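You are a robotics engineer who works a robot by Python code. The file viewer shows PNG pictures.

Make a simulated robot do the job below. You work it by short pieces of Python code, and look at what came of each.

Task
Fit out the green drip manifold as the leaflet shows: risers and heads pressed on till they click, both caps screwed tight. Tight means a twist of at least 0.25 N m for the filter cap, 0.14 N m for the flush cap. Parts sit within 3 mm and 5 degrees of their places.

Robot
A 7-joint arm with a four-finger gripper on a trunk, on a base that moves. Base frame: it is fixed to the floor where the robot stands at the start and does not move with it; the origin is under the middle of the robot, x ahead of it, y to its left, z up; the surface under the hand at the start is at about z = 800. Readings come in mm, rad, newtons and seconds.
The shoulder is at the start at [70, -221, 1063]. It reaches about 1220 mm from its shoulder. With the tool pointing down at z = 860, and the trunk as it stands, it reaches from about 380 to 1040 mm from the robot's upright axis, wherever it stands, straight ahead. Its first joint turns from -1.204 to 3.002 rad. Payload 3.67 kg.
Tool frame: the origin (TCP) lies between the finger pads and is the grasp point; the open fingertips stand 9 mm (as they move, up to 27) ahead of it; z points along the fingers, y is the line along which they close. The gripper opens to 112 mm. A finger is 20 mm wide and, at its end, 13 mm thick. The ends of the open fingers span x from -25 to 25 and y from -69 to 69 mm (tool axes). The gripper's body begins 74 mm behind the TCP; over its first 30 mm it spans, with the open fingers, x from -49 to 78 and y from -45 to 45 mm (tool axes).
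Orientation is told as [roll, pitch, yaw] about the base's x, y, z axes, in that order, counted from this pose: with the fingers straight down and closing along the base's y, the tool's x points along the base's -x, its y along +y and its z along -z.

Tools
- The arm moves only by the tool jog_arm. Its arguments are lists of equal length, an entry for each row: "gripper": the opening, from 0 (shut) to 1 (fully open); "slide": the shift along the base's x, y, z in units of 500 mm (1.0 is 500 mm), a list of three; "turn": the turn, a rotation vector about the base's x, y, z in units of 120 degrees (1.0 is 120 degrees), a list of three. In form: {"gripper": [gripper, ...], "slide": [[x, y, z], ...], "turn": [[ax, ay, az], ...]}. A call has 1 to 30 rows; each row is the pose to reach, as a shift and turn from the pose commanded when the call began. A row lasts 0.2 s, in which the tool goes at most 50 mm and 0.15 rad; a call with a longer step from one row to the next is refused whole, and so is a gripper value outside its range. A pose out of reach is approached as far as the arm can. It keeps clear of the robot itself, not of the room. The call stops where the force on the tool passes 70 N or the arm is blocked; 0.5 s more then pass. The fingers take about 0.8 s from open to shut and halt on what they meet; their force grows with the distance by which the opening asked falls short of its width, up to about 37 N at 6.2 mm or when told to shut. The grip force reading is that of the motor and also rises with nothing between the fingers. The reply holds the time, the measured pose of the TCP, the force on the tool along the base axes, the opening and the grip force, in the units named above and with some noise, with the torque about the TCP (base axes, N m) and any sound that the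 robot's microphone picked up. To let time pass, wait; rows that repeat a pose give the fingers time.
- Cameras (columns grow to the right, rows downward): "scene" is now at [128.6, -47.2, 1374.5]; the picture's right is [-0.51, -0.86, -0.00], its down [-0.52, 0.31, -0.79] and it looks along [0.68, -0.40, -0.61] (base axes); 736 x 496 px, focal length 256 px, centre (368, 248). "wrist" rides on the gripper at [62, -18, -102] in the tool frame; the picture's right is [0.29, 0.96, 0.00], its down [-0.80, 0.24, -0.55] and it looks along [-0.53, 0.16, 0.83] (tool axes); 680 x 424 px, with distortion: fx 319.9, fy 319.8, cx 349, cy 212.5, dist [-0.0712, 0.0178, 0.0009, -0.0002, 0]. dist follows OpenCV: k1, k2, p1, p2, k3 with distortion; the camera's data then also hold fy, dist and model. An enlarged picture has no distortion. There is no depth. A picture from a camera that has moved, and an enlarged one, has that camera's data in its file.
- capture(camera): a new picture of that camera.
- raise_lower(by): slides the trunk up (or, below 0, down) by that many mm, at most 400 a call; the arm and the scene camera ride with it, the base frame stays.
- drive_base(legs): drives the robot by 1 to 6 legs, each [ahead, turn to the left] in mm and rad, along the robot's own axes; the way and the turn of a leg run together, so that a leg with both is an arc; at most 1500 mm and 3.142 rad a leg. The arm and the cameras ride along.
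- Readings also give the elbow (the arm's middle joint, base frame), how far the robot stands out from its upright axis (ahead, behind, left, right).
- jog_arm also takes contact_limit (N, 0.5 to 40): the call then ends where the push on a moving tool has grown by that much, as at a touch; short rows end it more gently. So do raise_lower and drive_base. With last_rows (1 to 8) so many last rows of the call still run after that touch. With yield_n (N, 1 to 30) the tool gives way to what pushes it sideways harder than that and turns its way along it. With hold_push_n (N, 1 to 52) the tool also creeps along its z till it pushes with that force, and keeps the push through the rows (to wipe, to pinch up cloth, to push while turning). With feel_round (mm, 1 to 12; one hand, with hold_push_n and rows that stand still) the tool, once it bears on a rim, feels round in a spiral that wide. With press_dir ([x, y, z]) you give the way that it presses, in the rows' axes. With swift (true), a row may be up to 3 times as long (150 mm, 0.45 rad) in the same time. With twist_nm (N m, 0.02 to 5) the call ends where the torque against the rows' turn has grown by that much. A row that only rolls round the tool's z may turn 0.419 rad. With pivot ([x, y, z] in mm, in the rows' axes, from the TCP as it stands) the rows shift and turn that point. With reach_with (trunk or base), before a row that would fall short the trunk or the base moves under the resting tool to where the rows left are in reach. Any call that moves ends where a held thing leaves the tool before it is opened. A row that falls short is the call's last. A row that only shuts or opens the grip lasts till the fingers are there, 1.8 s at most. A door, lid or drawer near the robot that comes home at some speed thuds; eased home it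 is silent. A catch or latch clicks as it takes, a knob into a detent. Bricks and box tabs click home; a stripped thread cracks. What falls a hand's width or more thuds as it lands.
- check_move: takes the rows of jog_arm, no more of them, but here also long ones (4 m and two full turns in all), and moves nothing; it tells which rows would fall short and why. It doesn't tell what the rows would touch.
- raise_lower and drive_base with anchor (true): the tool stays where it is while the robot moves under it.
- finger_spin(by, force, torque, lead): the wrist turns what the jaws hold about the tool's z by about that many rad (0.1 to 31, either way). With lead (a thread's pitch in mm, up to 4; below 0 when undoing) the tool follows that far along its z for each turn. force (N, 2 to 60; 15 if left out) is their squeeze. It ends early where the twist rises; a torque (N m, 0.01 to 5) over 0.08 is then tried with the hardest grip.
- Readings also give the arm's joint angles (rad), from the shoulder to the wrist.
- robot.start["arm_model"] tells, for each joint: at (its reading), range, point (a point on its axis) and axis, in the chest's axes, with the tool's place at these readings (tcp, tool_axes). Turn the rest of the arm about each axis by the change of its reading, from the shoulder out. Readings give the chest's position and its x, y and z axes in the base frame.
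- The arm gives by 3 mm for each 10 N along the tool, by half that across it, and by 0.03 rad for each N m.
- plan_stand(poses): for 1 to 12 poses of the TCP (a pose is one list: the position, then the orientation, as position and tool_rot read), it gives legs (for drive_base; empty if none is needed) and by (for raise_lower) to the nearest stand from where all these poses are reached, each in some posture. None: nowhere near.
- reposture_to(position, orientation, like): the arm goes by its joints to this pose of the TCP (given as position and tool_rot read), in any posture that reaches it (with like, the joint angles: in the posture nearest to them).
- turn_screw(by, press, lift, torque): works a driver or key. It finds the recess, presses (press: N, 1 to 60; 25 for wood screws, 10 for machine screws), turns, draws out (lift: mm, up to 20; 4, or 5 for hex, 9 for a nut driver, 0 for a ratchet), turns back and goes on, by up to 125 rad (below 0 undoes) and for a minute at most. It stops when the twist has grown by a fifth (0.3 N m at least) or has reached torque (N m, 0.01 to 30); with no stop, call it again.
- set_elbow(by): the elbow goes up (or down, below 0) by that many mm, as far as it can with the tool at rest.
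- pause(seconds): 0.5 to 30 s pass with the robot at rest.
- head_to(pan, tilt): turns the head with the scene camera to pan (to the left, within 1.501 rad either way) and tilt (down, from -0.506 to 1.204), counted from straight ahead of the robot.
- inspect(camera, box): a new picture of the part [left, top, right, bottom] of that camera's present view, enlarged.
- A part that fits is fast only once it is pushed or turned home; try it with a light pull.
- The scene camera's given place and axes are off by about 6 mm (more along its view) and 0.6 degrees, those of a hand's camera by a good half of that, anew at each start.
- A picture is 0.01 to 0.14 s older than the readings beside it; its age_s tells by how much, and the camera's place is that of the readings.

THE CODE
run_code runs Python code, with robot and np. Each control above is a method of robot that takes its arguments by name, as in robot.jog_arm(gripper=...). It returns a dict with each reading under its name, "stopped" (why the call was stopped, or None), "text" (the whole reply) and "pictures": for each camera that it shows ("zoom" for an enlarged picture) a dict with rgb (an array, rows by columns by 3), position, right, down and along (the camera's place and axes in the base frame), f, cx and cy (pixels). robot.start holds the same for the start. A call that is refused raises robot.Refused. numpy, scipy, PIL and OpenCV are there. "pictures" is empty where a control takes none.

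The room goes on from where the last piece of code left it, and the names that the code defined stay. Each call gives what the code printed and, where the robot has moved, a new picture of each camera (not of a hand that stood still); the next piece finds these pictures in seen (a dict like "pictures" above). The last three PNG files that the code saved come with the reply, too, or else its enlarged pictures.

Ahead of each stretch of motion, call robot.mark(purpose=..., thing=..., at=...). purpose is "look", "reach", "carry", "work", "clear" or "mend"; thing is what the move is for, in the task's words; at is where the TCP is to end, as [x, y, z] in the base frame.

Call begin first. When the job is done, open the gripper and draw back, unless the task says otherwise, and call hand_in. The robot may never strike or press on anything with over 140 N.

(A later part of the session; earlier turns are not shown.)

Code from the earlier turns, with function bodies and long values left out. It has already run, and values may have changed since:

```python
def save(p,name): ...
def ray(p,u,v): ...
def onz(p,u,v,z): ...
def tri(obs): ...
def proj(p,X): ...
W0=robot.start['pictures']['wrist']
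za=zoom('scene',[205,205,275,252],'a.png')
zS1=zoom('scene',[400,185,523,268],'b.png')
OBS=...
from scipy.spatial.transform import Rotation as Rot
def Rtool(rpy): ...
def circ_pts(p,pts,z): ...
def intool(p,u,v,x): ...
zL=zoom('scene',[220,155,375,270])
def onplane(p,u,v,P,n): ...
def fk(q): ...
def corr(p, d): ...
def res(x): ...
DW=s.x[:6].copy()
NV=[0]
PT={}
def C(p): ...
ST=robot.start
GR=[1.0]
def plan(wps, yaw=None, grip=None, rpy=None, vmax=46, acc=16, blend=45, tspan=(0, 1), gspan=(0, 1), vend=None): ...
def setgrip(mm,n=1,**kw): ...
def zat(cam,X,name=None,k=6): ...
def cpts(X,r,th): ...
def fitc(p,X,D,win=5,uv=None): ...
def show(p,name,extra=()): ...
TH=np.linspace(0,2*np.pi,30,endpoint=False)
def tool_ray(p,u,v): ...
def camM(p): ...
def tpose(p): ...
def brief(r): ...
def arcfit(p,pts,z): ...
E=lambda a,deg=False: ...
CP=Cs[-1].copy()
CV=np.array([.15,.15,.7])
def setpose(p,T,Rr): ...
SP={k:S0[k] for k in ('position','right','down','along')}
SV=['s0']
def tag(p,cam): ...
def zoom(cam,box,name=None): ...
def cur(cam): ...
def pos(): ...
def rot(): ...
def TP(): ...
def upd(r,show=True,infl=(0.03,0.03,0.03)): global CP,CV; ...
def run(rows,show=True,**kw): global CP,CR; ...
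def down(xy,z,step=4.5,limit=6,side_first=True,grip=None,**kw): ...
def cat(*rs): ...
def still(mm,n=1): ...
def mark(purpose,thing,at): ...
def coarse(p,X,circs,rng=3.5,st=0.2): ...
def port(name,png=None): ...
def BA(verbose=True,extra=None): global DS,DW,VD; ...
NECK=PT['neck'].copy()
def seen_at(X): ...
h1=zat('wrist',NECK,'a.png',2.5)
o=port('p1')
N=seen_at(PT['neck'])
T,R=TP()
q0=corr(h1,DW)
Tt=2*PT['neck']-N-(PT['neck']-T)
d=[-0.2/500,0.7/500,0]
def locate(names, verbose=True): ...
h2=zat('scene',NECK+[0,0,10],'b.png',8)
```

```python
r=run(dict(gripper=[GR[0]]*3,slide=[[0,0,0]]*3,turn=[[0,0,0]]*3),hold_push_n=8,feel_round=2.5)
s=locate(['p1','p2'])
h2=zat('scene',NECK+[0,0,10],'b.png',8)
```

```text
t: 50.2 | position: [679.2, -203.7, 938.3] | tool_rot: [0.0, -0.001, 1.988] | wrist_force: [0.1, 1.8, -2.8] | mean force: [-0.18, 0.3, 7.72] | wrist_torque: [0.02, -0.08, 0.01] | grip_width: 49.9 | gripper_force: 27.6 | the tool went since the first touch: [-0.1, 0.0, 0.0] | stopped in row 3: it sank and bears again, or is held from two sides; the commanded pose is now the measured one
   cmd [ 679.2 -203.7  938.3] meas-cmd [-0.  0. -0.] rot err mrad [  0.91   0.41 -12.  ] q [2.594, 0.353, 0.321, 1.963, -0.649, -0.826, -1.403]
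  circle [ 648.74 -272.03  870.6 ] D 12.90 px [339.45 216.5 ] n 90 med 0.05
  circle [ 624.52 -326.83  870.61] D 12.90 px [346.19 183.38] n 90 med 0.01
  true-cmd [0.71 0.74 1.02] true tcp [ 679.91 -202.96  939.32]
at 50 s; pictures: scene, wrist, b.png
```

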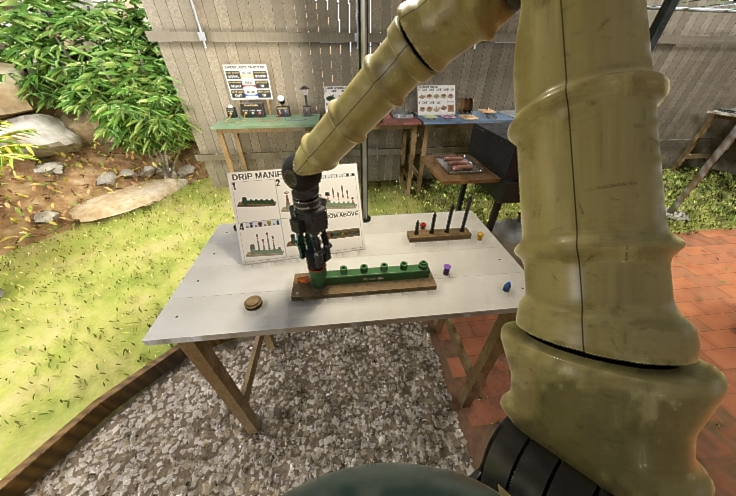

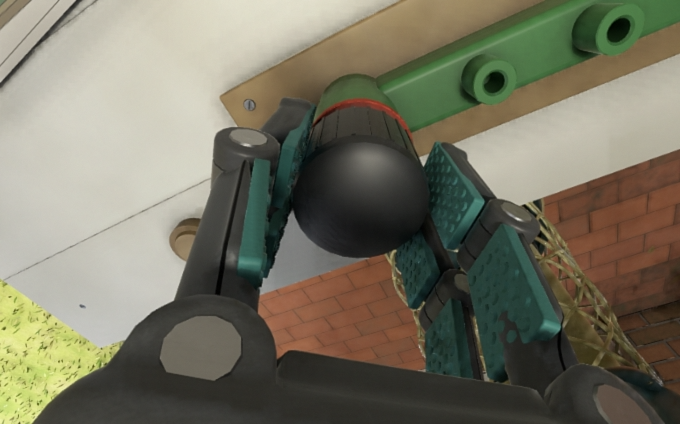

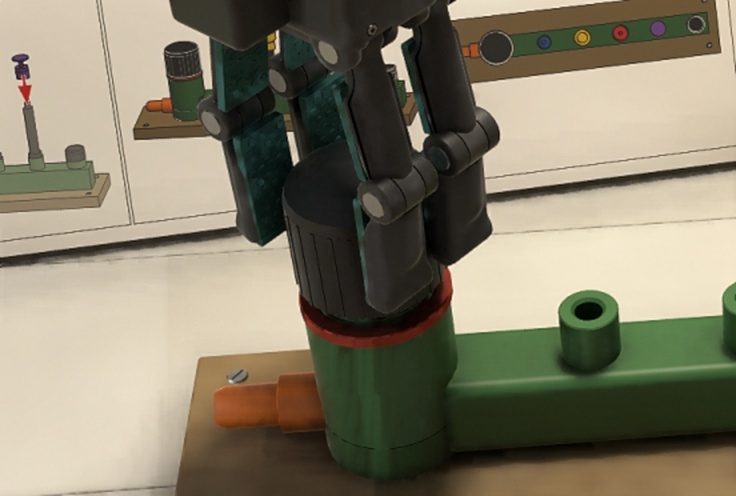

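```python
CR=E([0,-0.0005,1.989]);print([l for l in ST['text'].split('\n') if l.startswith('joints allow')])
def twist(angle,per=0.3,**kw):
    n=int(np.ceil(abs(angle)/per));a=np.arange(1,n+1)/n*angle
    return run(dict(gripper=[GR[0]]*n,slide=[[0,0,0]]*n,turn=[[0,0,-float(x)/np.radians(120)] for x in a]),**kw)
r=twist(3.9,0.28,hold_push_n=4,twist_nm=0.25)
h2=zat('scene',NECK+[0,0,10],'b.png',8)
print([l for l in ST['text'].split('\n') if l.startswith('joints allow')])
```

```text
["joints allow a turn about the tool's z of: [2.793, -1.92]"]
t: 53.7 | position: [679.5, -202.9, 937.2] | tool_rot: [0.0, -0.002, -1.914] | wrist_force: [1.9, 0.1, 3.7] | wrist_torque: [-0.02, 0.03, 0.01] | grip_width: 49.9 | gripper_force: 27.2
   cmd [ 679.2 -203.7  937.2] meas-cmd [ 0.3  0.8 -0. ] rot err mrad [-1.41  0.5  -3.  ] q [2.641, -0.244, -0.15, 1.963, 0.429, -0.745, 1.573]
["joints allow a turn about the tool's z of: [0.0, -5.934]"]
at 54 s; pictures: scene, wrist, b.png
```

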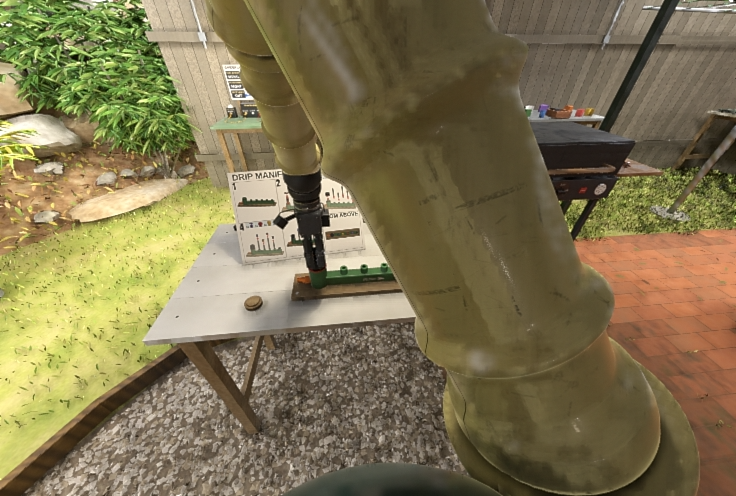

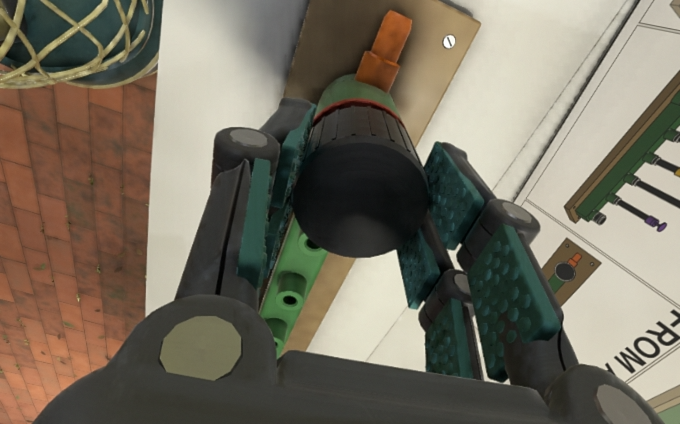

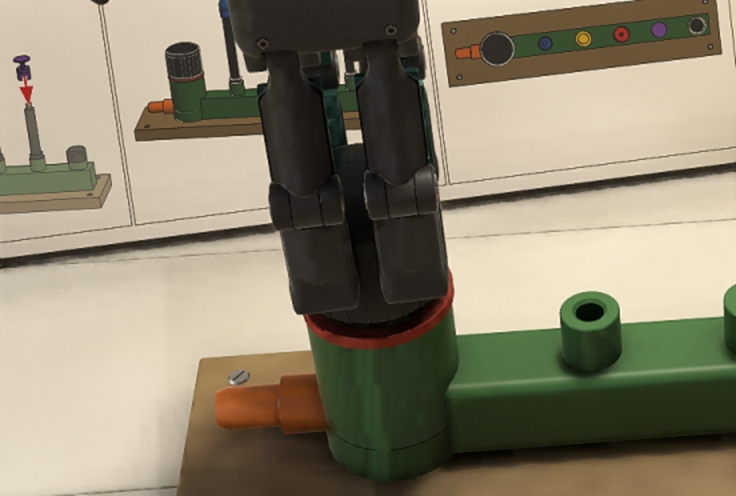

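```python
def resync(r,show=True):
    global CP,CR,CV
    CP=np.array(r['position'],float);CR=E(r['tool_rot']);CV=np.array([.5,.5,.5]);GR[0]=r['grip_width']/112
    return upd(r,show)
r=resync(robot.finger_spin(by=16,force=20,torque=0.35,lead=3))
h2=zat('scene',NECK+[0,0,10],'b.png',8)
h1=zat('wrist',NECK+[0,0,20],'a.png',2.5)
```

```text
t: 101.2 | position: [679.2, -204.1, 931.6] | tool_rot: [0.003, 0.004, -0.336] | wrist_force: [0.0, -0.7, 0.4] | mean force: [-0.33, 0.77, 0.47] | wrist_torque: [0.02, -0.03, 0.01] | grip_width: 73.3 | gripper_force: 0.1 | fingers rolled: 14.835 | strokes: 7 | stopped: the twist at the wrist rose to the torque asked for
   cmd [ 679.2 -204.1  931.6] meas-cmd [0. 0. 0.] rot err mrad [0. 0. 0.] q [2.644, 0.033, 0.059, 1.963, -0.086, -0.688, 0.44]
at 101 s; pictures: scene, wrist, b.png, a.png
```

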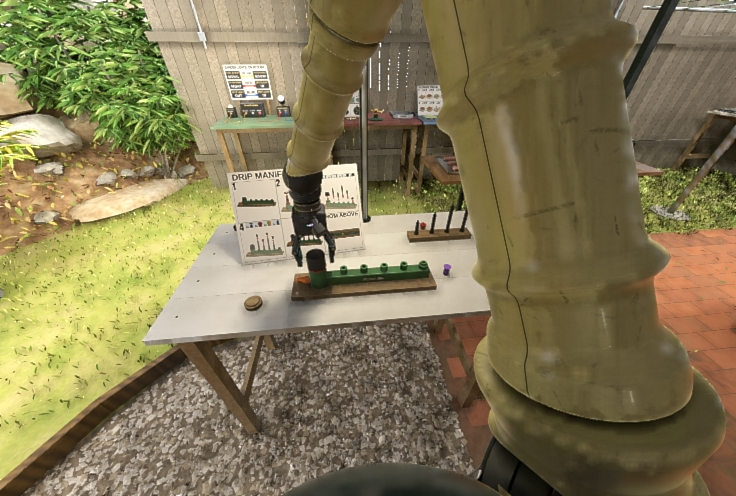

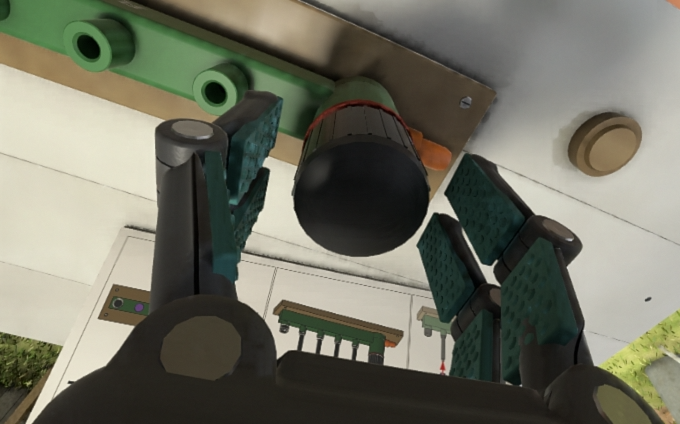

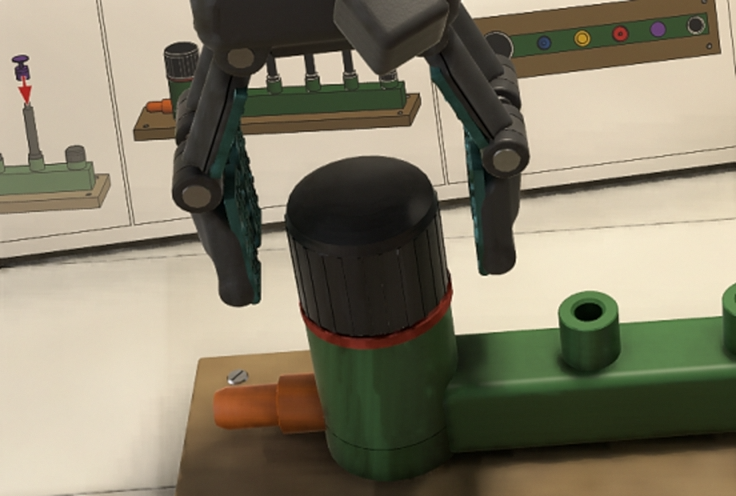

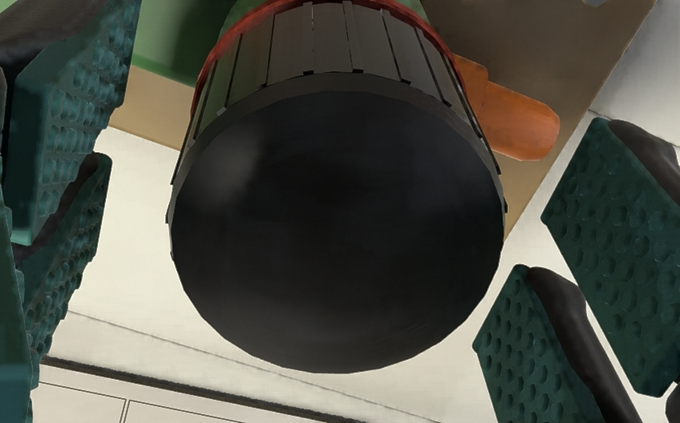

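```python
s=locate(['p1','p2'])
pf=cur('wrist')
def fake(T,yaw):
    p=dict(pf);setpose(p,np.array(T,float),E([0,0,yaw]));return corr(p,DW)
for nm,p,uvs in [('A',fake([679.9,-203.1,975],2.0),[(533,185),(525,190),(560,240),(600,290),(630,345),(390,255),(400,285),(415,315),(425,340)]),('B',fake([679.2,-203.7,937],-1.914),[(160,30),(158,70),(130,50),(80,85),(0,85)]),('W0',C(W0),[(487,0),(505,35),(560,52),(620,50),(680,40)])]:
    for uv in uvs:
        o,d=ray(p,*uv);t=-(o[:2]@d[:2])/(d[:2]@d[:2]);X=o+t*d
        print(nm,uv,'closest',round(np.linalg.norm(X[:2])),'z',round(X[2]),'at z250',onz(p,*uv,250)[:2].round(),'at z700',onz(p,*uv,700)[:2].round())
q=C(zL);BL=onz(q,136,476,800);BR=onz(q,661,406,800);e=(BR-BL)/np.linalg.norm(BR-BL)
TL=onplane(q,64,78,BL,e);TR=onplane(q,622,37,BR,e);print(BL,BR,TL,TR)
q=C(za);print(onz(q,310,270,799),onz(q,335,278,799),onz(q,296,240,817),onz(q,322,209,817))
print(ST['text'])
```

```text
circle [ 648.55 -272.05  870.6 ] D 12.91 px [340.63 208.21] n 90 med 0.01
  circle [ 623.76 -326.68  870.61] D 12.92 px [334.27 203.29] n 90 med 0.02
  true-cmd [0.53 0.85 0.85] true tcp [ 679.73 -203.25  932.45]
A (533, 185) closest 272 z 235 at z250 [  22. -272.] at z700 [ 406. -259.]
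A (525, 190) closest 246 z 220 at z250 [  25. -246.] at z700 [ 408. -247.]
A (560, 240) closest 228 z 448 at z250 [-238. -222.] at z700 [ 289. -236.]
A (600, 290) closest 225 z 616 at z250 [-593. -207.] at z700 [ 128. -229.]
A (630, 345) closest 204 z 735 at z250 [-1074.  -140.] at z700 [ -89. -199.]
A (390, 255) closest 251 z 259 at z250 [149. 202.] at z700 [464. -44.]
A (400, 285) closest 235 z 393 at z250 [ 18. 280.] at z700 [405.  -9.]
A (415, 315) closest 208 z 503 at z250 [-150.  358.] at z700 [329.  26.]
A (425, 340) closest 196 z 581 at z250 [-307.  441.] at z700 [258.  64.]
B (160, 30) closest 165 z -216 at z250 [ 257. -156.] at z700 [ 499. -147.]
B (158, 70) closest 279 z -33 at z250 [ 223. -238.] at z700 [ 484. -182.]
B (130, 50) closest 206 z 15 at z250 [ 172. -190.] at z700 [ 463. -161.]
B (80, 85) closest 254 z 284 at z250 [  14. -255.] at z700 [ 396. -189.]
B (0, 85) closest 216 z 445 at z250 [-192. -239.] at z700 [ 308. -182.]
W0 (487, 0) closest 135 z -663 at z250 [ 241. -269.] at z700 [ 297. -424.]
W0 (505, 35) closest 273 z -248 at z250 [ 302. -177.] at z700 [ 331. -373.]
W0 (560, 52) closest 287 z 198 at z250 [289.   4.] at z700 [ 324. -272.]
W0 (620, 50) closest 253 z 418 at z250 [226. 175.] at z700 [ 288. -176.]
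W0 (680, 40) closest 218 z 550 at z250 [147. 329.] at z700 [244. -91.]
[905.61 -18.37 800.  ] [ 774.24 -417.3   800.  ] [1047.89  -65.22 1064.14] [ 911.05 -462.35 1065.4 ]
[1150.49  -23.64  799.  ] [1139.7   -31.04  799.  ] [1143.15  -22.98  817.  ] [1161.57  -34.84  817.  ]
t: 101.2
position: [679.2, -204.1, 931.6]
tool_rot: [0.003, 0.004, -0.336]
wrist_force: [0.0, -0.7, 0.4]
mean force: [-0.33, 0.77, 0.47]
wrist_torque: [0.02, -0.03, 0.01]
grip_width: 73.3
gripper_force: 0.1
joint angles: [2.644, 0.033, 0.059, 1.963, -0.086, -0.688, 0.44]
elbow: [349.2, -237.5, 1501.5]
trunk travel left (down, up): [-511.0, 329.0]
robot x, y, heading: [-2.7, 3.0, -0.0]
stands out: [740.0, 280.0, 300.0, 300.0]
chest position: [0.3, -0.2, 1062.1]
chest axes: [[1.0, 0.0, -0.0001], [0.0, 1.0, 0.0004], [0.0001, -0.0004, 1.0]]
head pan, tilt: [-0.536, 0.656]
fingers rolled: 14.835
strokes: 7
stopped: the twist at the wrist rose to the torque asked for
at 101 s; pictures: 192_zoom.png, 194_zoom.png
```

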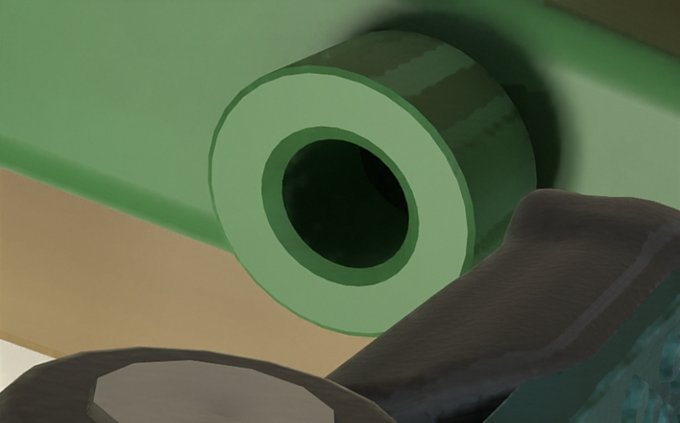

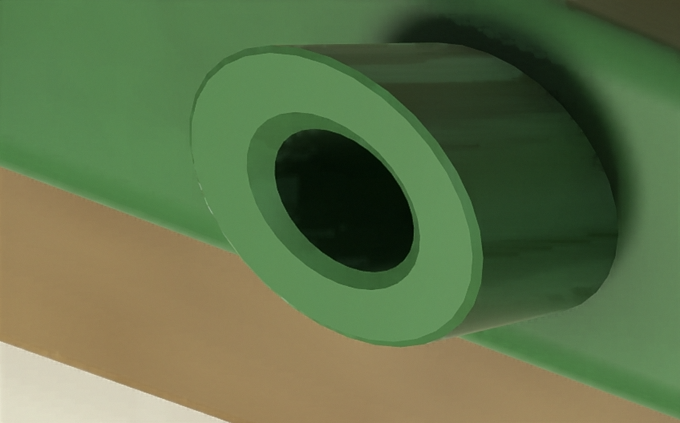

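```python
CP=CP+s*[0.5,0.7,0.7];CR=E([0.003,0.003,-0.335])
p0=pos()
mark('reach','flush cap',[1152,-40,830])
rows=plan([[p0[0],p0[1],1015],[800,0,1015],[925,90,1000]],yaw=-0.6,blend=[50,80],tspan=(0.15,1),grip=56,gspan=(0.3,1))
t=robot.check_move(**rows)['text'];print(len(rows['gripper']),t)
assert t.startswith('every')
run(rows)
i1=zat('wrist',[1152,-40,810],'a.png',4)
```

```text
13 every row is in reach
t: 104.3 | position: [926.2, 90.9, 999.0] | tool_rot: [0.004, 0.002, -0.604] | wrist_force: [-0.5, -1.2, 0.3] | wrist_torque: [0.0, 0.04, 0.0] | grip_width: 56.6 | gripper_force: 0.1
   cmd [ 925.   90. 1000.] meas-cmd [ 1.2  0.9 -1. ] rot err mrad [ 4.43 -0.62 -4.  ] q [2.225, -0.272, 0.229, 0.949, -0.017, -1.244, 0.958]
at 104 s; pictures: scene, wrist, a.png
```

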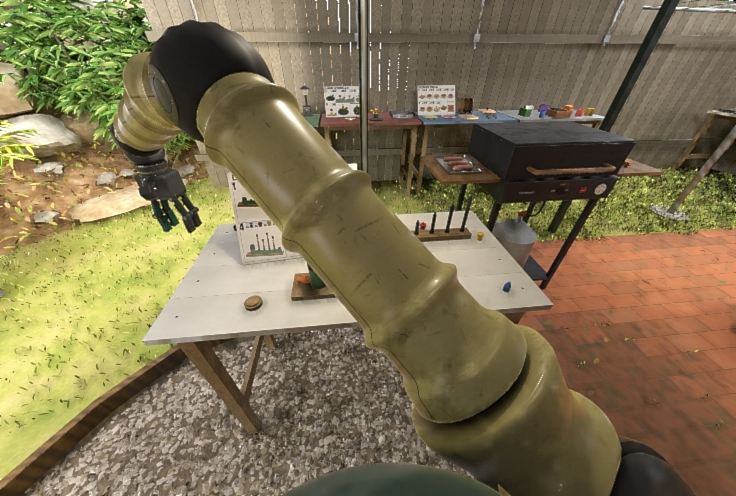

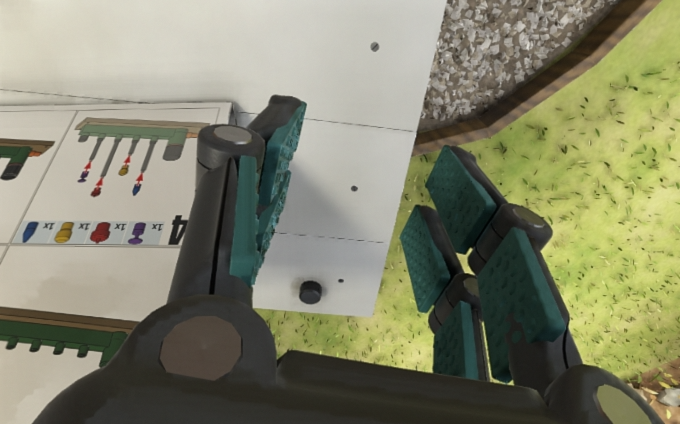

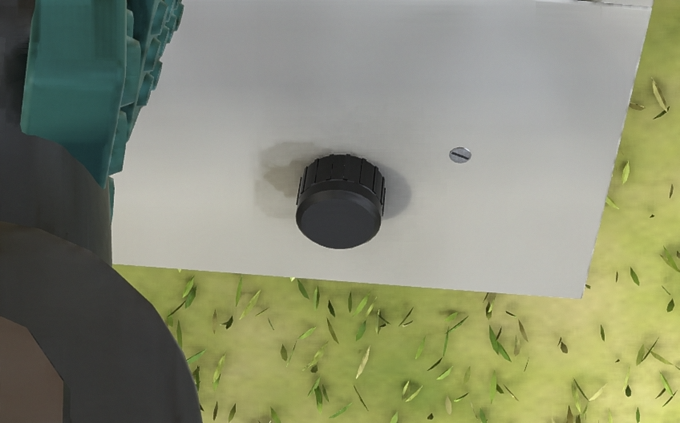

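```python
for z in (814,817,820):
    arcfit(i1,[(298,218),(310,198),(340,190),(368,199),(381,221),(368,241),(339,248),(309,239)],z)
arcfit(i1,[(303,176),(318,160),(342,153),(366,160),(383,178)],799)
r=robot.drive_base(legs=[[295,0.75]],anchor=True)
print(r['text']);upd(r,False)
print(np.array(r['position'])-CP)
i2=zat('wrist',[1152,-40,810],'a.png',4)
```

```text
arc [1152.47  -40.83  814.  ] D 27.84 [339.31 219.75]
  arc [1149.4   -39.27  817.  ] D 27.55 [339.31 219.75]
  arc [1146.34  -37.72  820.  ] D 27.25 [339.31 219.75]
  arc [1151.02  -40.42  799.  ] D 27.51 [343.55 182.62]
t: 111.4
position: [924.1, 84.7, 1000.2]
tool_rot: [0.007, -0.002, -0.609]
wrist_force: [-0.5, -0.7, 0.3]
wrist_torque: [0.02, -0.03, 0.0]
grip_width: 56.6
gripper_force: 0.0
joint angles: [2.964, 0.056, -0.553, 2.271, 0.08, -0.684, 0.738]
elbow: [589.3, 35.9, 1567.3]
trunk travel left (down, up): [-511.0, 329.0]
robot x, y, heading: [270.2, 101.9, 0.742]
stands out: [539.0, 280.0, 300.0, 527.0]
chest position: [267.1, 103.3, 1063.4]
chest axes: [[0.7366, 0.6764, -0.0001], [-0.6764, 0.7366, 0.0002], [0.0002, -0.0001, 1.0]]
head pan, tilt: [-0.536, 0.656]
[-0.9 -5.3  0.2]
at 111 s; pictures: scene, wrist, a.png
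```

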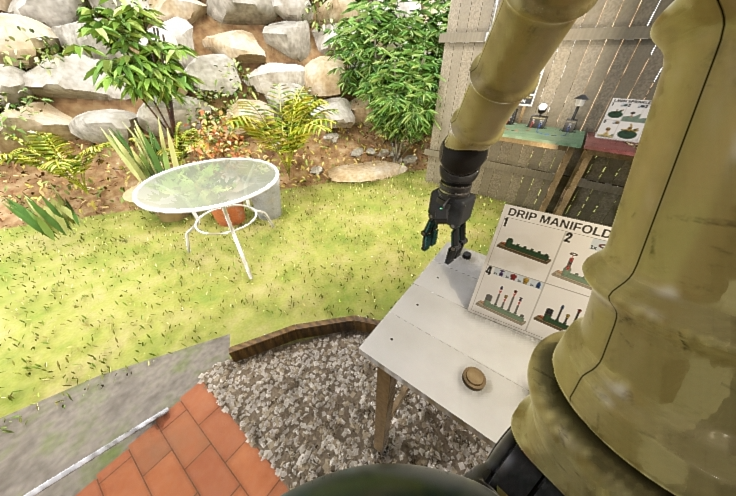

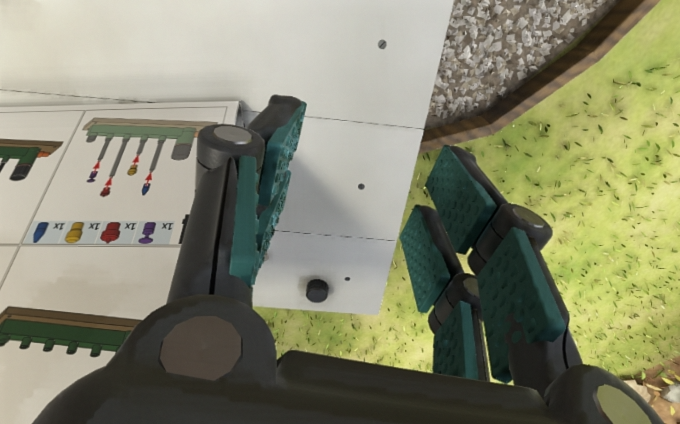

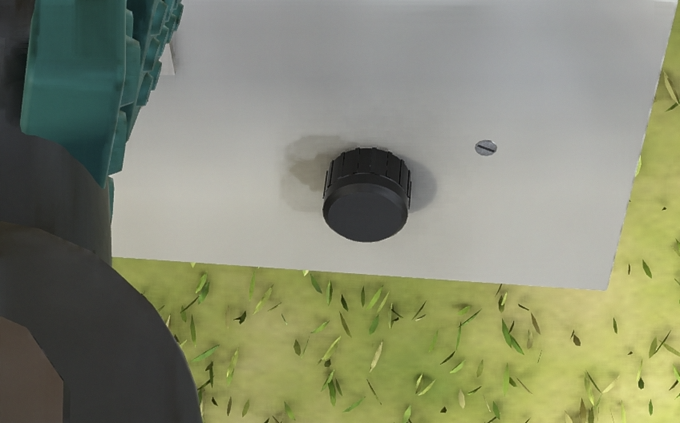

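```python
CP=np.array(ST['position'],float);CR=E(ST['tool_rot'])
def newscene():
    p=robot.capture(camera='scene')['pictures']['scene'];SP.update({k:p[k] for k in SP});SV[0]='s%d'%NV[0]
newscene()
setpose(i2,CP,CR)
print(onz(C(i2),365,212,816))
i3=zoom('scene',[420,185,580,330],'a.png')
print(proj(C(i3),[TL,BL,[1150.5,-40,816]]))
```

```text
[1149.46  -37.31  816.  ]
[[387.45  63.17]
 [256.71 429.72]
 [260.27 234.11]]
at 111 s; pictures: a.png
```

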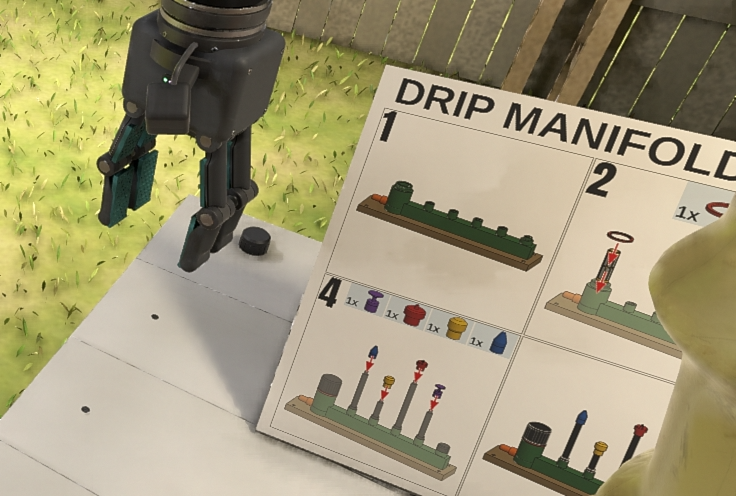

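```python
FC=np.array([1150,-38,816.])
rows=plan([[1110,45,985],[1150,-38,930]],yaw=-1.1,blend=70,grip=46)
t=robot.check_move(**rows)['text'];print(len(rows['gripper']),t)
assert t.startswith('every')
run(rows)
def armclear(dz=0):
    W=pos()+[0,0,221.5+dz];El=np.array(ST['elbow'])+[0,0,dz*0.5]
    L=TL+np.linspace(0,1,200)[:,None]*(TR-TL);A=W+np.linspace(0,1,200)[:,None]*(El-W)
    D=np.linalg.norm(L[:,None]-A[None],axis=2);i,j=np.unravel_index(D.argmin(),D.shape);return D.min(),j/199*481
print(ST['elbow'],armclear(),armclear(830-930))
i2=zat('wrist',FC,'a.png',4)
i3=zoom('scene',[400,110,600,290],'b.png')
```

```text
10 every row is in reach
t: 114.0 | position: [1150.7, -38.5, 929.8] | tool_rot: [0.0, 0.005, -1.101] | wrist_force: [0.2, -0.4, -0.1] | wrist_torque: [0.01, 0.0, 0.0] | grip_width: 46.5 | gripper_force: 0.0
   cmd [1150.  -38.  930.] meas-cmd [ 0.7 -0.5 -0.2] rot err mrad [ 4.46  2.27 -1.  ] q [2.627, 0.339, -0.749, 1.778, 0.18, -0.777, 0.916]
[794.3, 19.5, 1471.4] (np.float64(136.38009854487794), np.float64(14.50251256281407)) (np.float64(74.14657086178404), np.float64(70.09547738693468))
at 114 s; pictures: scene, wrist, a.png, b.png
```

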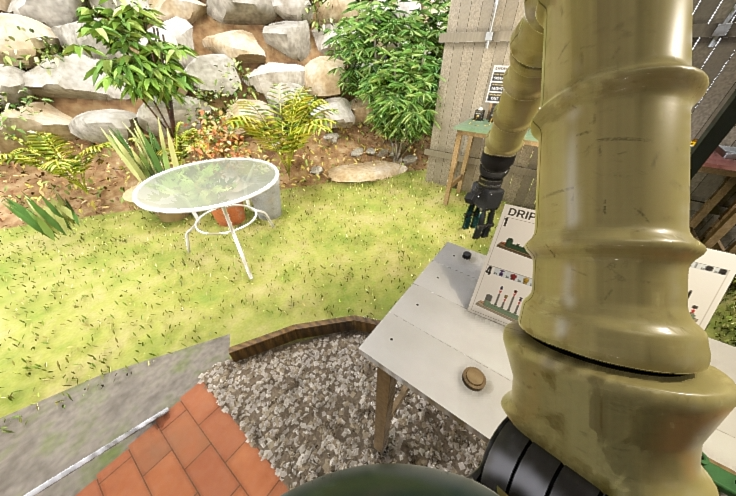

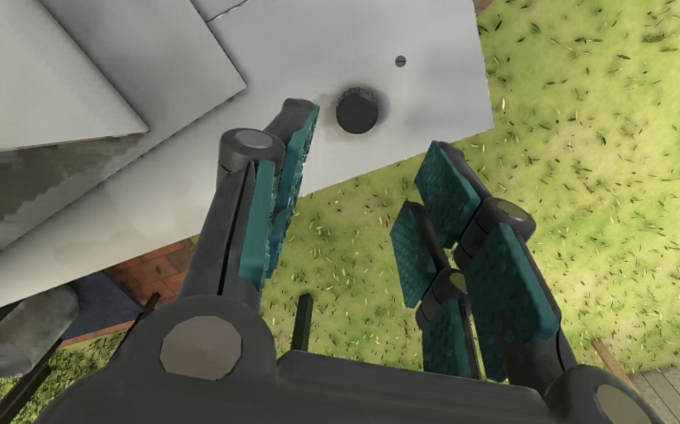

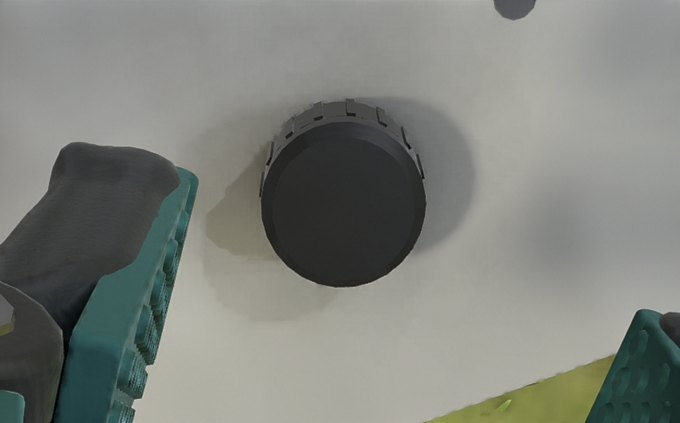

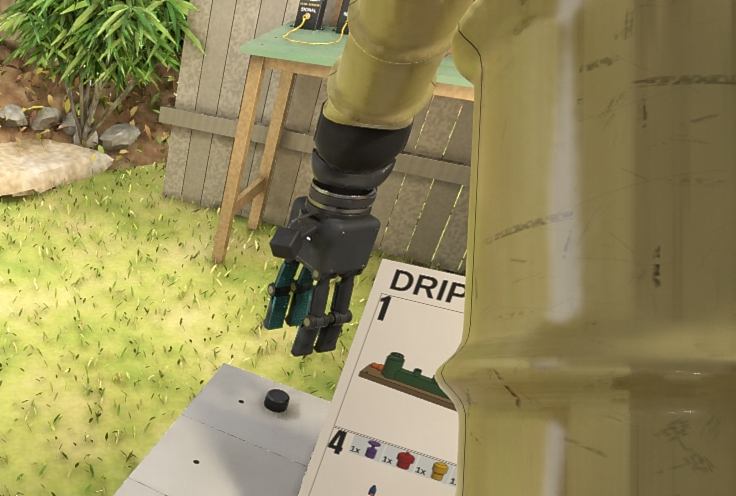

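```python
def tag(p,cam):
    p['cam']=cam;p['raw']={k:p[k] for k in ('position','right','down','along')}
    if cam=='wrist':
        p['view']='w'+str(NV[0]);er=(E(ST['tool_rot'])*CR.inv()).as_rotvec()
        setpose(p,CP,Rot.from_rotvec(0.7*er)*CR)
    else: p['view']=SV[0];p.update(SP)
    return p
i2=zat('wrist',FC,None,4)
arcfit(i2,[(273,210),(292,160),(343,138),(395,158),(415,208),(395,259),(343,280),(293,260)],815.5);X=arcfit.X.copy()
CR=Rot.from_rotvec([0.003,0.001,-0.001])*CR
run(plan([[X[0],X[1],848]],yaw=-1.1,acc=8,vmax=22,grip=40))
print(ST['elbow'],armclear(),armclear(-18))
i2=zat('wrist',FC,None,4)
fitc(i2,coarse(i2,X,[(24,0),(28,-2)]),24,4);show(i2,'a.png',[cpts(fitc.X-[0,0,dz],14,TH) for dz in (2,16.5)])
i3=zoom('scene',[420,160,560,280],'b.png')
```

```text
arc [1150.45  -37.19  815.5 ] D 24.27 [343.96 211.25]
t: 116.1 | position: [1150.2, -38.4, 846.1] | tool_rot: [0.002, -0.006, -1.102] | wrist_force: [-0.1, 1.0, -0.2] | wrist_torque: [0.0, -0.01, 0.0] | grip_width: 40.3 | gripper_force: 0.1
   cmd [1150.45  -37.19  848.  ] meas-cmd [-0.25 -1.21 -1.9 ] rot err mrad [-4.44 -4.5  -1.99] q [2.531, 0.401, -0.698, 1.798, 0.201, -0.639, 0.902]
[837.3, 17.6, 1432.6] (np.float64(88.3985663569214), np.float64(58.01005025125628)) (np.float64(79.16678333502388), np.float64(70.09547738693468))
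  circle [1150.31  -37.82  815.5 ] D 24.32 px [341.02 212.17] n 90 med 0.05
at 116 s; pictures: scene, wrist, a.png, b.png
```

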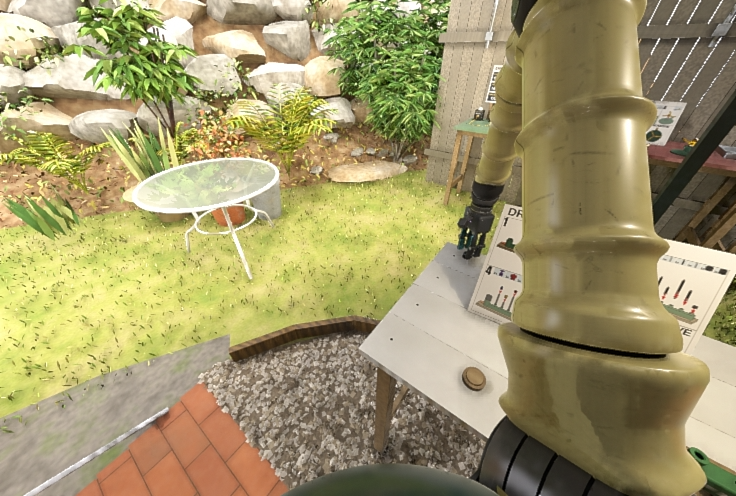

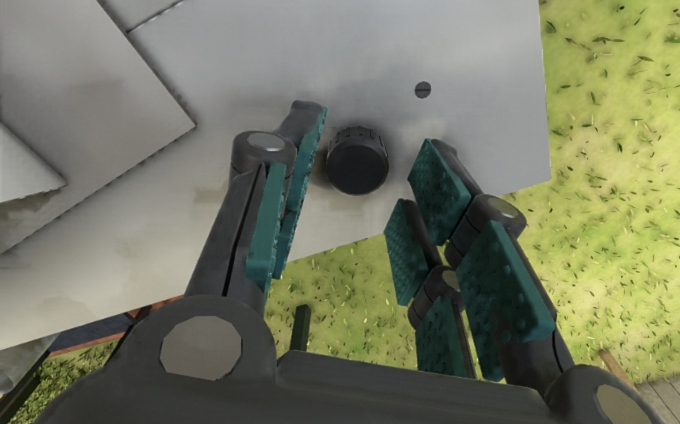

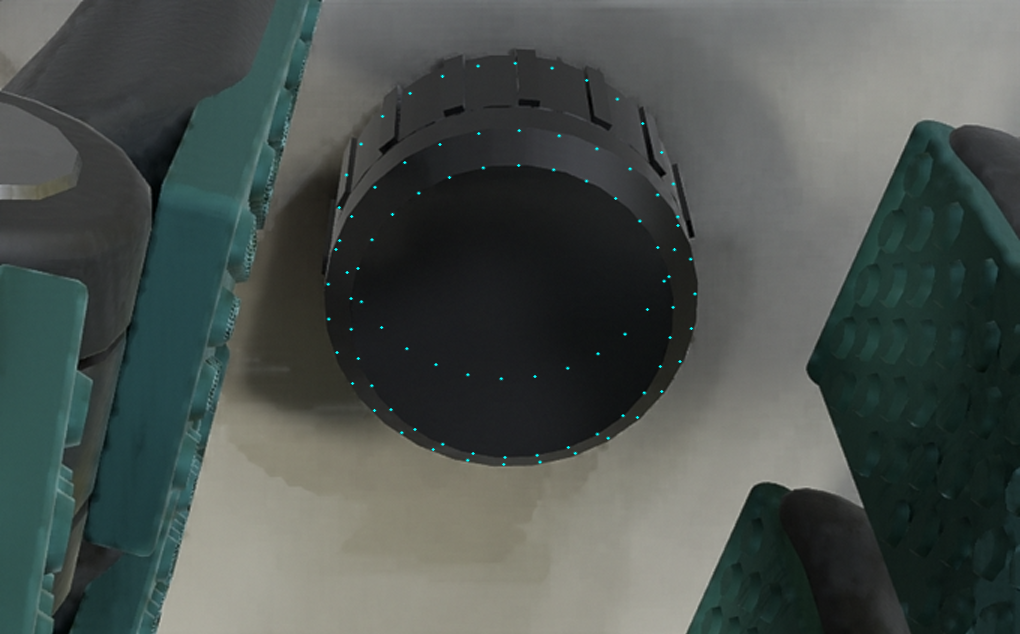

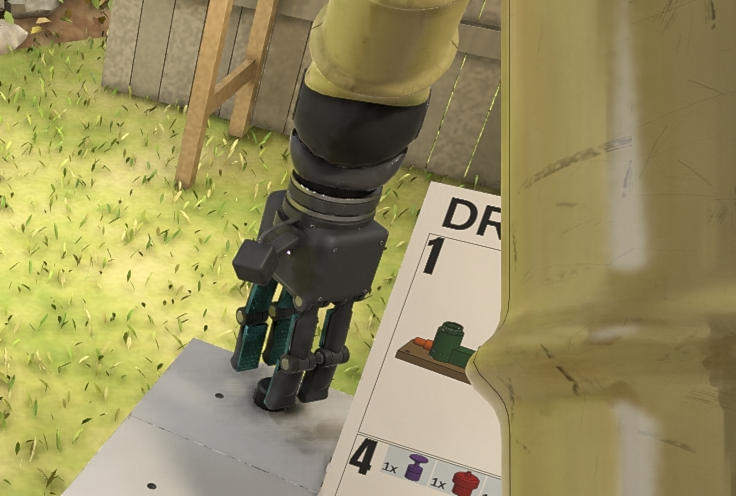

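```python
CR=Rot.from_rotvec([-0.003,-0.002,0.0])*CR
run(plan([[1149.8,-37.2,831.3]],yaw=-1.1,acc=6))
setgrip(21)
T,R=TP()
i2=zat('wrist',T+R@[0,0,15],None,4)
fitc(i2,coarse(i2,T+R@[0,0,14.3],[(24,0),(28,-2)]),24,4);print(R.T@(fitc.X-T));show(i2,'a.png',[cpts(fitc.X-[0,0,dz],14,TH) for dz in (2,18)])
```

```text
t: 117.5 | position: [1150.8, -38.0, 829.7] | tool_rot: [0.003, 0.001, -1.103] | wrist_force: [-0.3, 0.6, -0.4] | wrist_torque: [0.0, 0.03, -0.04] | grip_width: 40.3 | gripper_force: 0.2
   cmd [1149.8  -37.2  831.3] meas-cmd [ 1.  -0.8 -1.6] rot err mrad [ 2.25 -2.22 -3.  ] q [2.513, 0.424, -0.686, 1.796, 0.204, -0.618, 0.895]
t: 118.6 | position: [1150.7, -37.8, 830.0] | tool_rot: [0.001, 0.002, -1.103] | wrist_force: [-0.4, -0.6, 1.4] | mean force: [-0.06, 0.03, 0.04] | wrist_torque: [0.0, -0.02, 0.0] | grip_width: 25.7 | gripper_force: 25.0
   cmd [1149.8  -37.2  831.3] meas-cmd [ 0.9 -0.6 -1.3] rot err mrad [ 2.24  0.01 -3.  ] q [2.512, 0.424, -0.684, 1.794, 0.206, -0.621, 0.897]
  circle [1150.21  -37.28  817.  ] D 24.10 px [339.97 221.25] n 82 med 0.24
[-0.25  0.33 14.3 ]
at 119 s; pictures: scene, wrist, a.png
```

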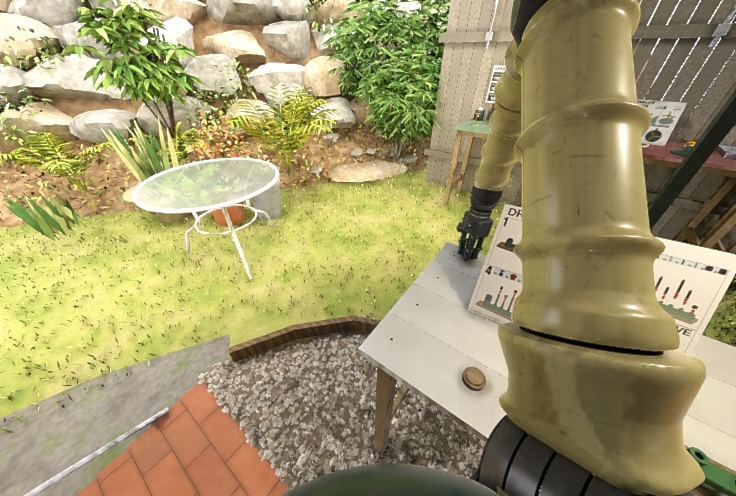

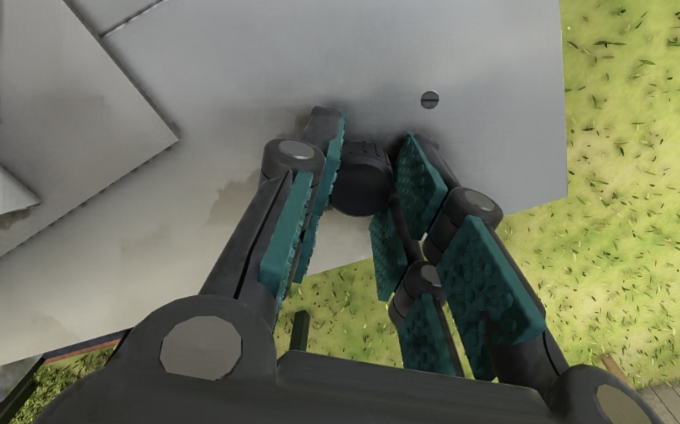

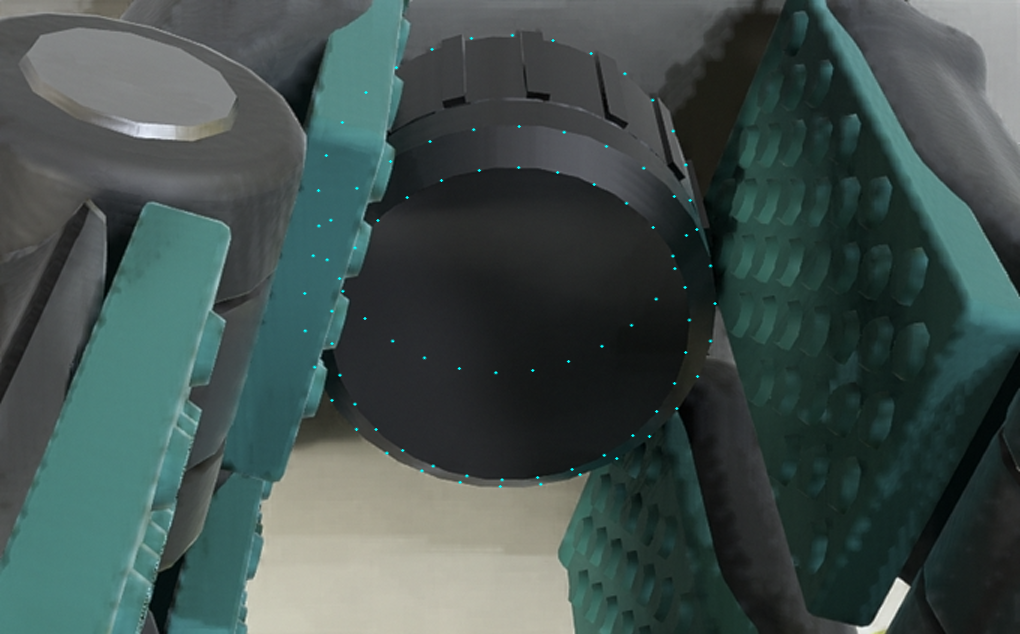

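```python
FL=PT['flush'].copy();print(FL)
mark('carry','flush cap',[FL[0],FL[1],903])
p0=pos()
rows=plan([[p0[0],p0[1],930],[1125,55,1040],[1000,115,1110]],yaw=0.6,blend=[60,70],tspan=(0.3,1))
t=robot.check_move(**rows)['text'];print(len(rows['gripper']),t)
assert t.startswith('every')
run(rows)
assert abs(ST['grip_width']-25.7)<1.5
r=robot.drive_base(legs=[[-294,-0.742]])
print(r['text']);g=GR[0];resync(r,False);GR[0]=g;newscene()
```

```text
[ 550.03 -490.22  870.75]
20 every row is in reach
t: 123.0 | position: [999.9, 112.6, 1110.5] | tool_rot: [0.002, 0.005, 0.598] | wrist_force: [0.4, 0.5, 0.0] | wrist_torque: [-0.03, -0.01, -0.03] | grip_width: 25.7 | gripper_force: 24.3
   cmd [1000.  115. 1110.] meas-cmd [-0.1 -2.4  0.5] rot err mrad [-1.17  5.26 -2.  ] q [2.958, 0.038, -0.545, 1.984, 0.073, -0.984, -0.438]
t: 125.8
position: [542.7, -493.1, 1108.9]
tool_rot: [0.001, 0.0, -0.155]
wrist_force: [0.5, -0.6, 0.2]
wrist_torque: [-0.03, 0.0, 0.0]
grip_width: 25.7
gripper_force: 24.2
joint angles: [2.96, 0.038, -0.545, 1.988, 0.073, -0.979, -0.436]
elbow: [192.3, -258.5, 1567.7]
trunk travel left (down, up): [-511.0, 329.0]
robot x, y, heading: [0.2, 0.8, -0.013]
stands out: [614.0, 280.0, 300.0, 555.0]
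chest position: [1.4, 0.4, 1061.9]
chest axes: [[1.0, -0.0088, -0.0005], [0.0088, 1.0, 0.0004], [0.0005, -0.0004, 1.0]]
head pan, tilt: [-0.536, 0.656]
at 126 s; pictures: scene, wrist
```

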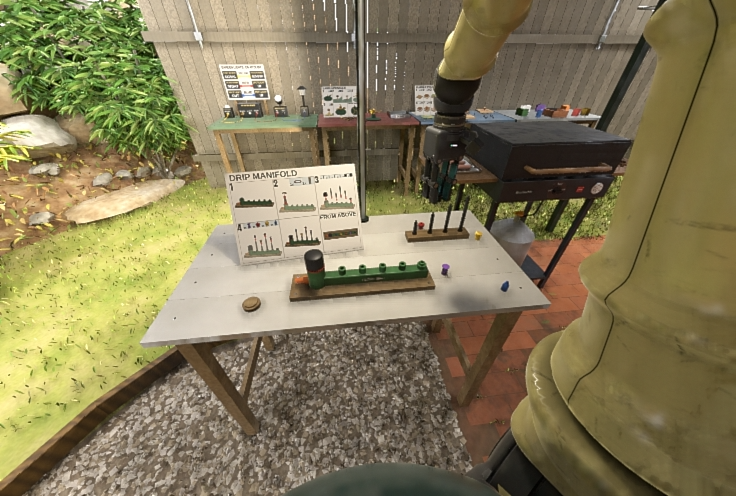

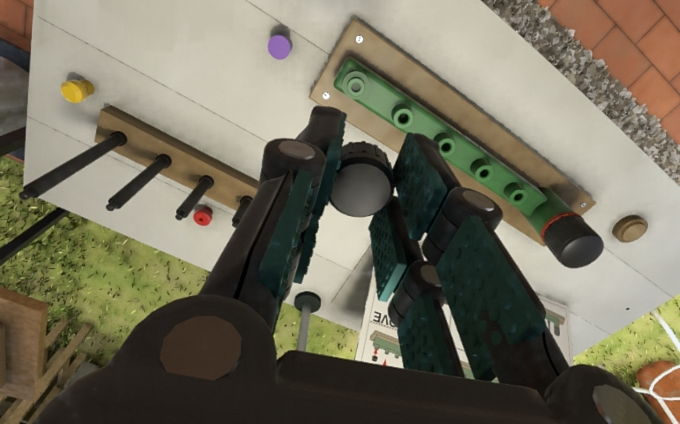

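```python
CR=E([0,0,-0.153]);CP[2]=1109.6
for n in ('p1','p2','p3','p4'): OBS[n].append(port(n))
j1=zat('wrist',FL,'a.png',5)
j2=zoom('wrist',[100,140,260,240],'b.png')
j3=zoom('wrist',[5,70,135,210],'c.png')
j4=zat('wrist',PT['purple'],None,6);OBS['purple'].append(fitc(j4,coarse(j4,PT['purple'],[(24,0)]),24,3))
```

```text
circle [ 650.44 -270.34  870.6 ] D 12.80 px [337.29 220.02] n 83 med 0.20
   p1 seen-map [1.26 1.37 0.  ]
  circle [ 625.6  -325.2   870.61] D 12.58 px [337.53 220.94] n 81 med 0.34
   p2 seen-map [1.18 1.1  0.  ]
  circle [ 600.41 -380.35  870.61] D 12.94 px [336.19 219.21] n 77 med 0.01
   p3 seen-map [0.7  0.51 0.  ]
  circle [ 575.42 -435.21  870.61] D 12.93 px [336.35 217.44] n 90 med 0.00
   p4 seen-map [0.38 0.19 0.  ]
  circle [ 528.58 -575.73  831.14] D 24.09 px [344.63 216.77] n 90 med 0.15
at 126 s; pictures: a.png, b.png, c.png
```

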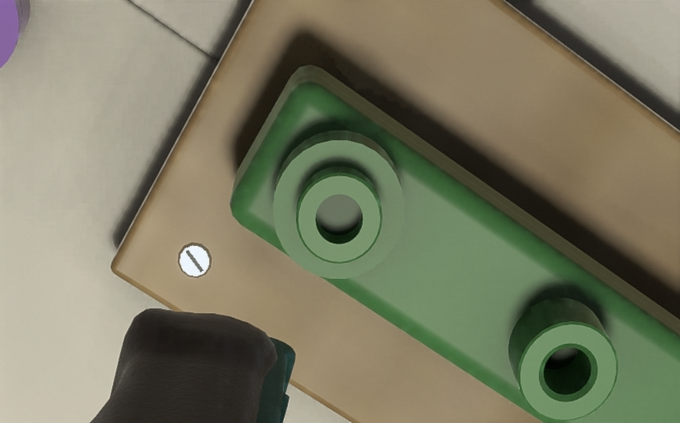

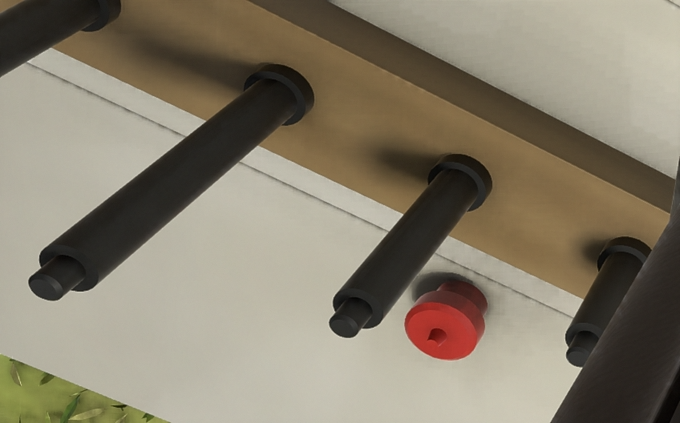

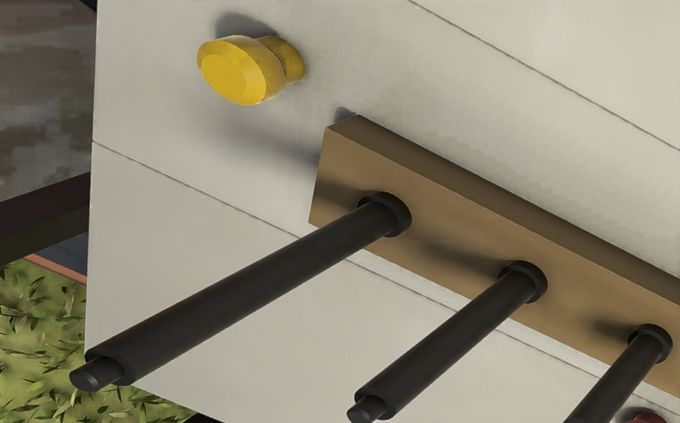

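```python
OBS['flush'].append(fitc(j1,FL,10,3,(339,218.5)));fitc(j1,fitc.X,17.3,3)
OBS['screwBR'].append((j1,194.5,260.5))
OBS['r1'].append((j2,578,357));OBS['r2'].append((j2,342.5,326.5));OBS['r3'].append((j2,44,287.5))
OBS['r4']=[(zS1,425,65),(j3,84,381)];OBS['red']=[(zS1,140.5,226),(j2,436,338.5)]
OBS['yellow'].append((j3,223,76));OBS['rackd'].append((j3,325,128))
BA()
FL=PT['flush'].copy();N=seen_at(FL);print(N)
rows=plan([[N[0],N[1],1000],[N[0],N[1],925]],yaw=1.5,blend=60,acc=10,vmax=26)
t=robot.check_move(**rows)['text'];print(len(rows['gripper']),t)
assert t.startswith('every')
run(rows)
k1=zat('wrist',FL,'a.png',3)
k2=zat('scene',FL+[0,0,15],'b.png',8)
```

```text
circle [ 550.43 -490.02  870.75] D 9.85 px [339.18 219.25] n 90 med 0.00
  circle [ 550.44 -490.02  870.75] D 17.00 px [339.17 219.28] n 90 med 0.00
screwFR [ 509.56 -491.75  817.41] [0.0, 0.0]
flush [ 550.   -490.31  870.73] [0.6, 0.7, 0.1]
p4 [ 574.86 -435.62  870.75] [0.9, 0.4, 0.4]
p3 [ 599.64 -380.94  870.74] [0.5, 0.7, 0.4]
purple [ 528.28 -575.78  831.19] [0.8, 0.5, 0.5, 0.4, 0.2]
tscrew [ 486.48 -788.79  799.19] [0.2, 0.1]
screen [ 503.32 -728.9   881.11] [0.9, 0.9, 0.3, 0.6]
blue [ 382.32 -679.53  836.63] [0.4, 0.3]
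r1 [ 734.2  -617.93  879.45] [0.3, 0.4, 0.3]
r2 [ 709.59 -672.85  909.19] [0.1, 0.2, 0.1]
r3 [ 684.67 -727.62  939.33] [0.2, 0.5, 0.4]
rackc [ 725.62 -580.08  818.84] [2.1, 2.0, 0.5]
rackb [ 769.03 -600.8   820.31] [0.2, 0.1]
screwBR [ 575.56 -521.51  817.24] [0.6, 0.4, 0.3]
rackd [ 625.43 -799.51  818.79] [0.9, 0.7, 0.9]
yellow [ 606.58 -826.77  827.67] [2.0, 0.5, 1.0]
neck [ 680.69 -203.18  896.05] [0.5, 0.6, 0.3]
p1 [ 649.21 -271.63  870.79] [0.7, 0.4, 0.8, 0.3, 0.1, 0.3, 0.1, 0.2, 0.4, 0.5]
p2 [ 624.43 -326.27  870.76] [0.4, 0.6, 0.3, 0.2, 1.0]
screwFL [ 673.88 -130.99  817.43] [0.2, 0.3, 0.6, 0.4]
screwBL [ 739.48 -160.64  817.81] [0.8, 0.8, 0.2, 0.5, 0.2, 0.3]
boss [712.04 -13.93 814.96] [0.3, 0.2, 0.3, 0.2, 0.2, 0.1]
r4 [ 657.89 -779.48  971.25] [0.1, 0.0]
red [ 772.81 -685.79  828.33] [0.5, 0.3]
DW [-3.2  -1.51  5.95] [ 0.03 -0.21 -0.2 ] DS [-0.2  -0.9   3.43] [ 0.11 -0.07 -0.1 ] [55.91  8.58  9.86] cost 31.270851623169037
[ 550.09 -490.08  871.79]
14 every row is in reach
t: 129.2 | position: [550.8, -489.9, 924.3] | tool_rot: [-0.001, -0.003, 1.495] | wrist_force: [0.0, 0.5, 0.9] | wrist_torque: [0.0, 0.02, -0.02] | grip_width: 25.7 | gripper_force: 23.9
   cmd [ 550.09 -490.08  925.  ] meas-cmd [ 0.71  0.18 -0.7 ] rot err mrad [ 2.92 -1.22 -5.  ] q [2.88, 0.478, -0.305, 2.115, -0.572, -0.691, -1.489]
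at 129 s; pictures: scene, wrist, a.png, b.png
```

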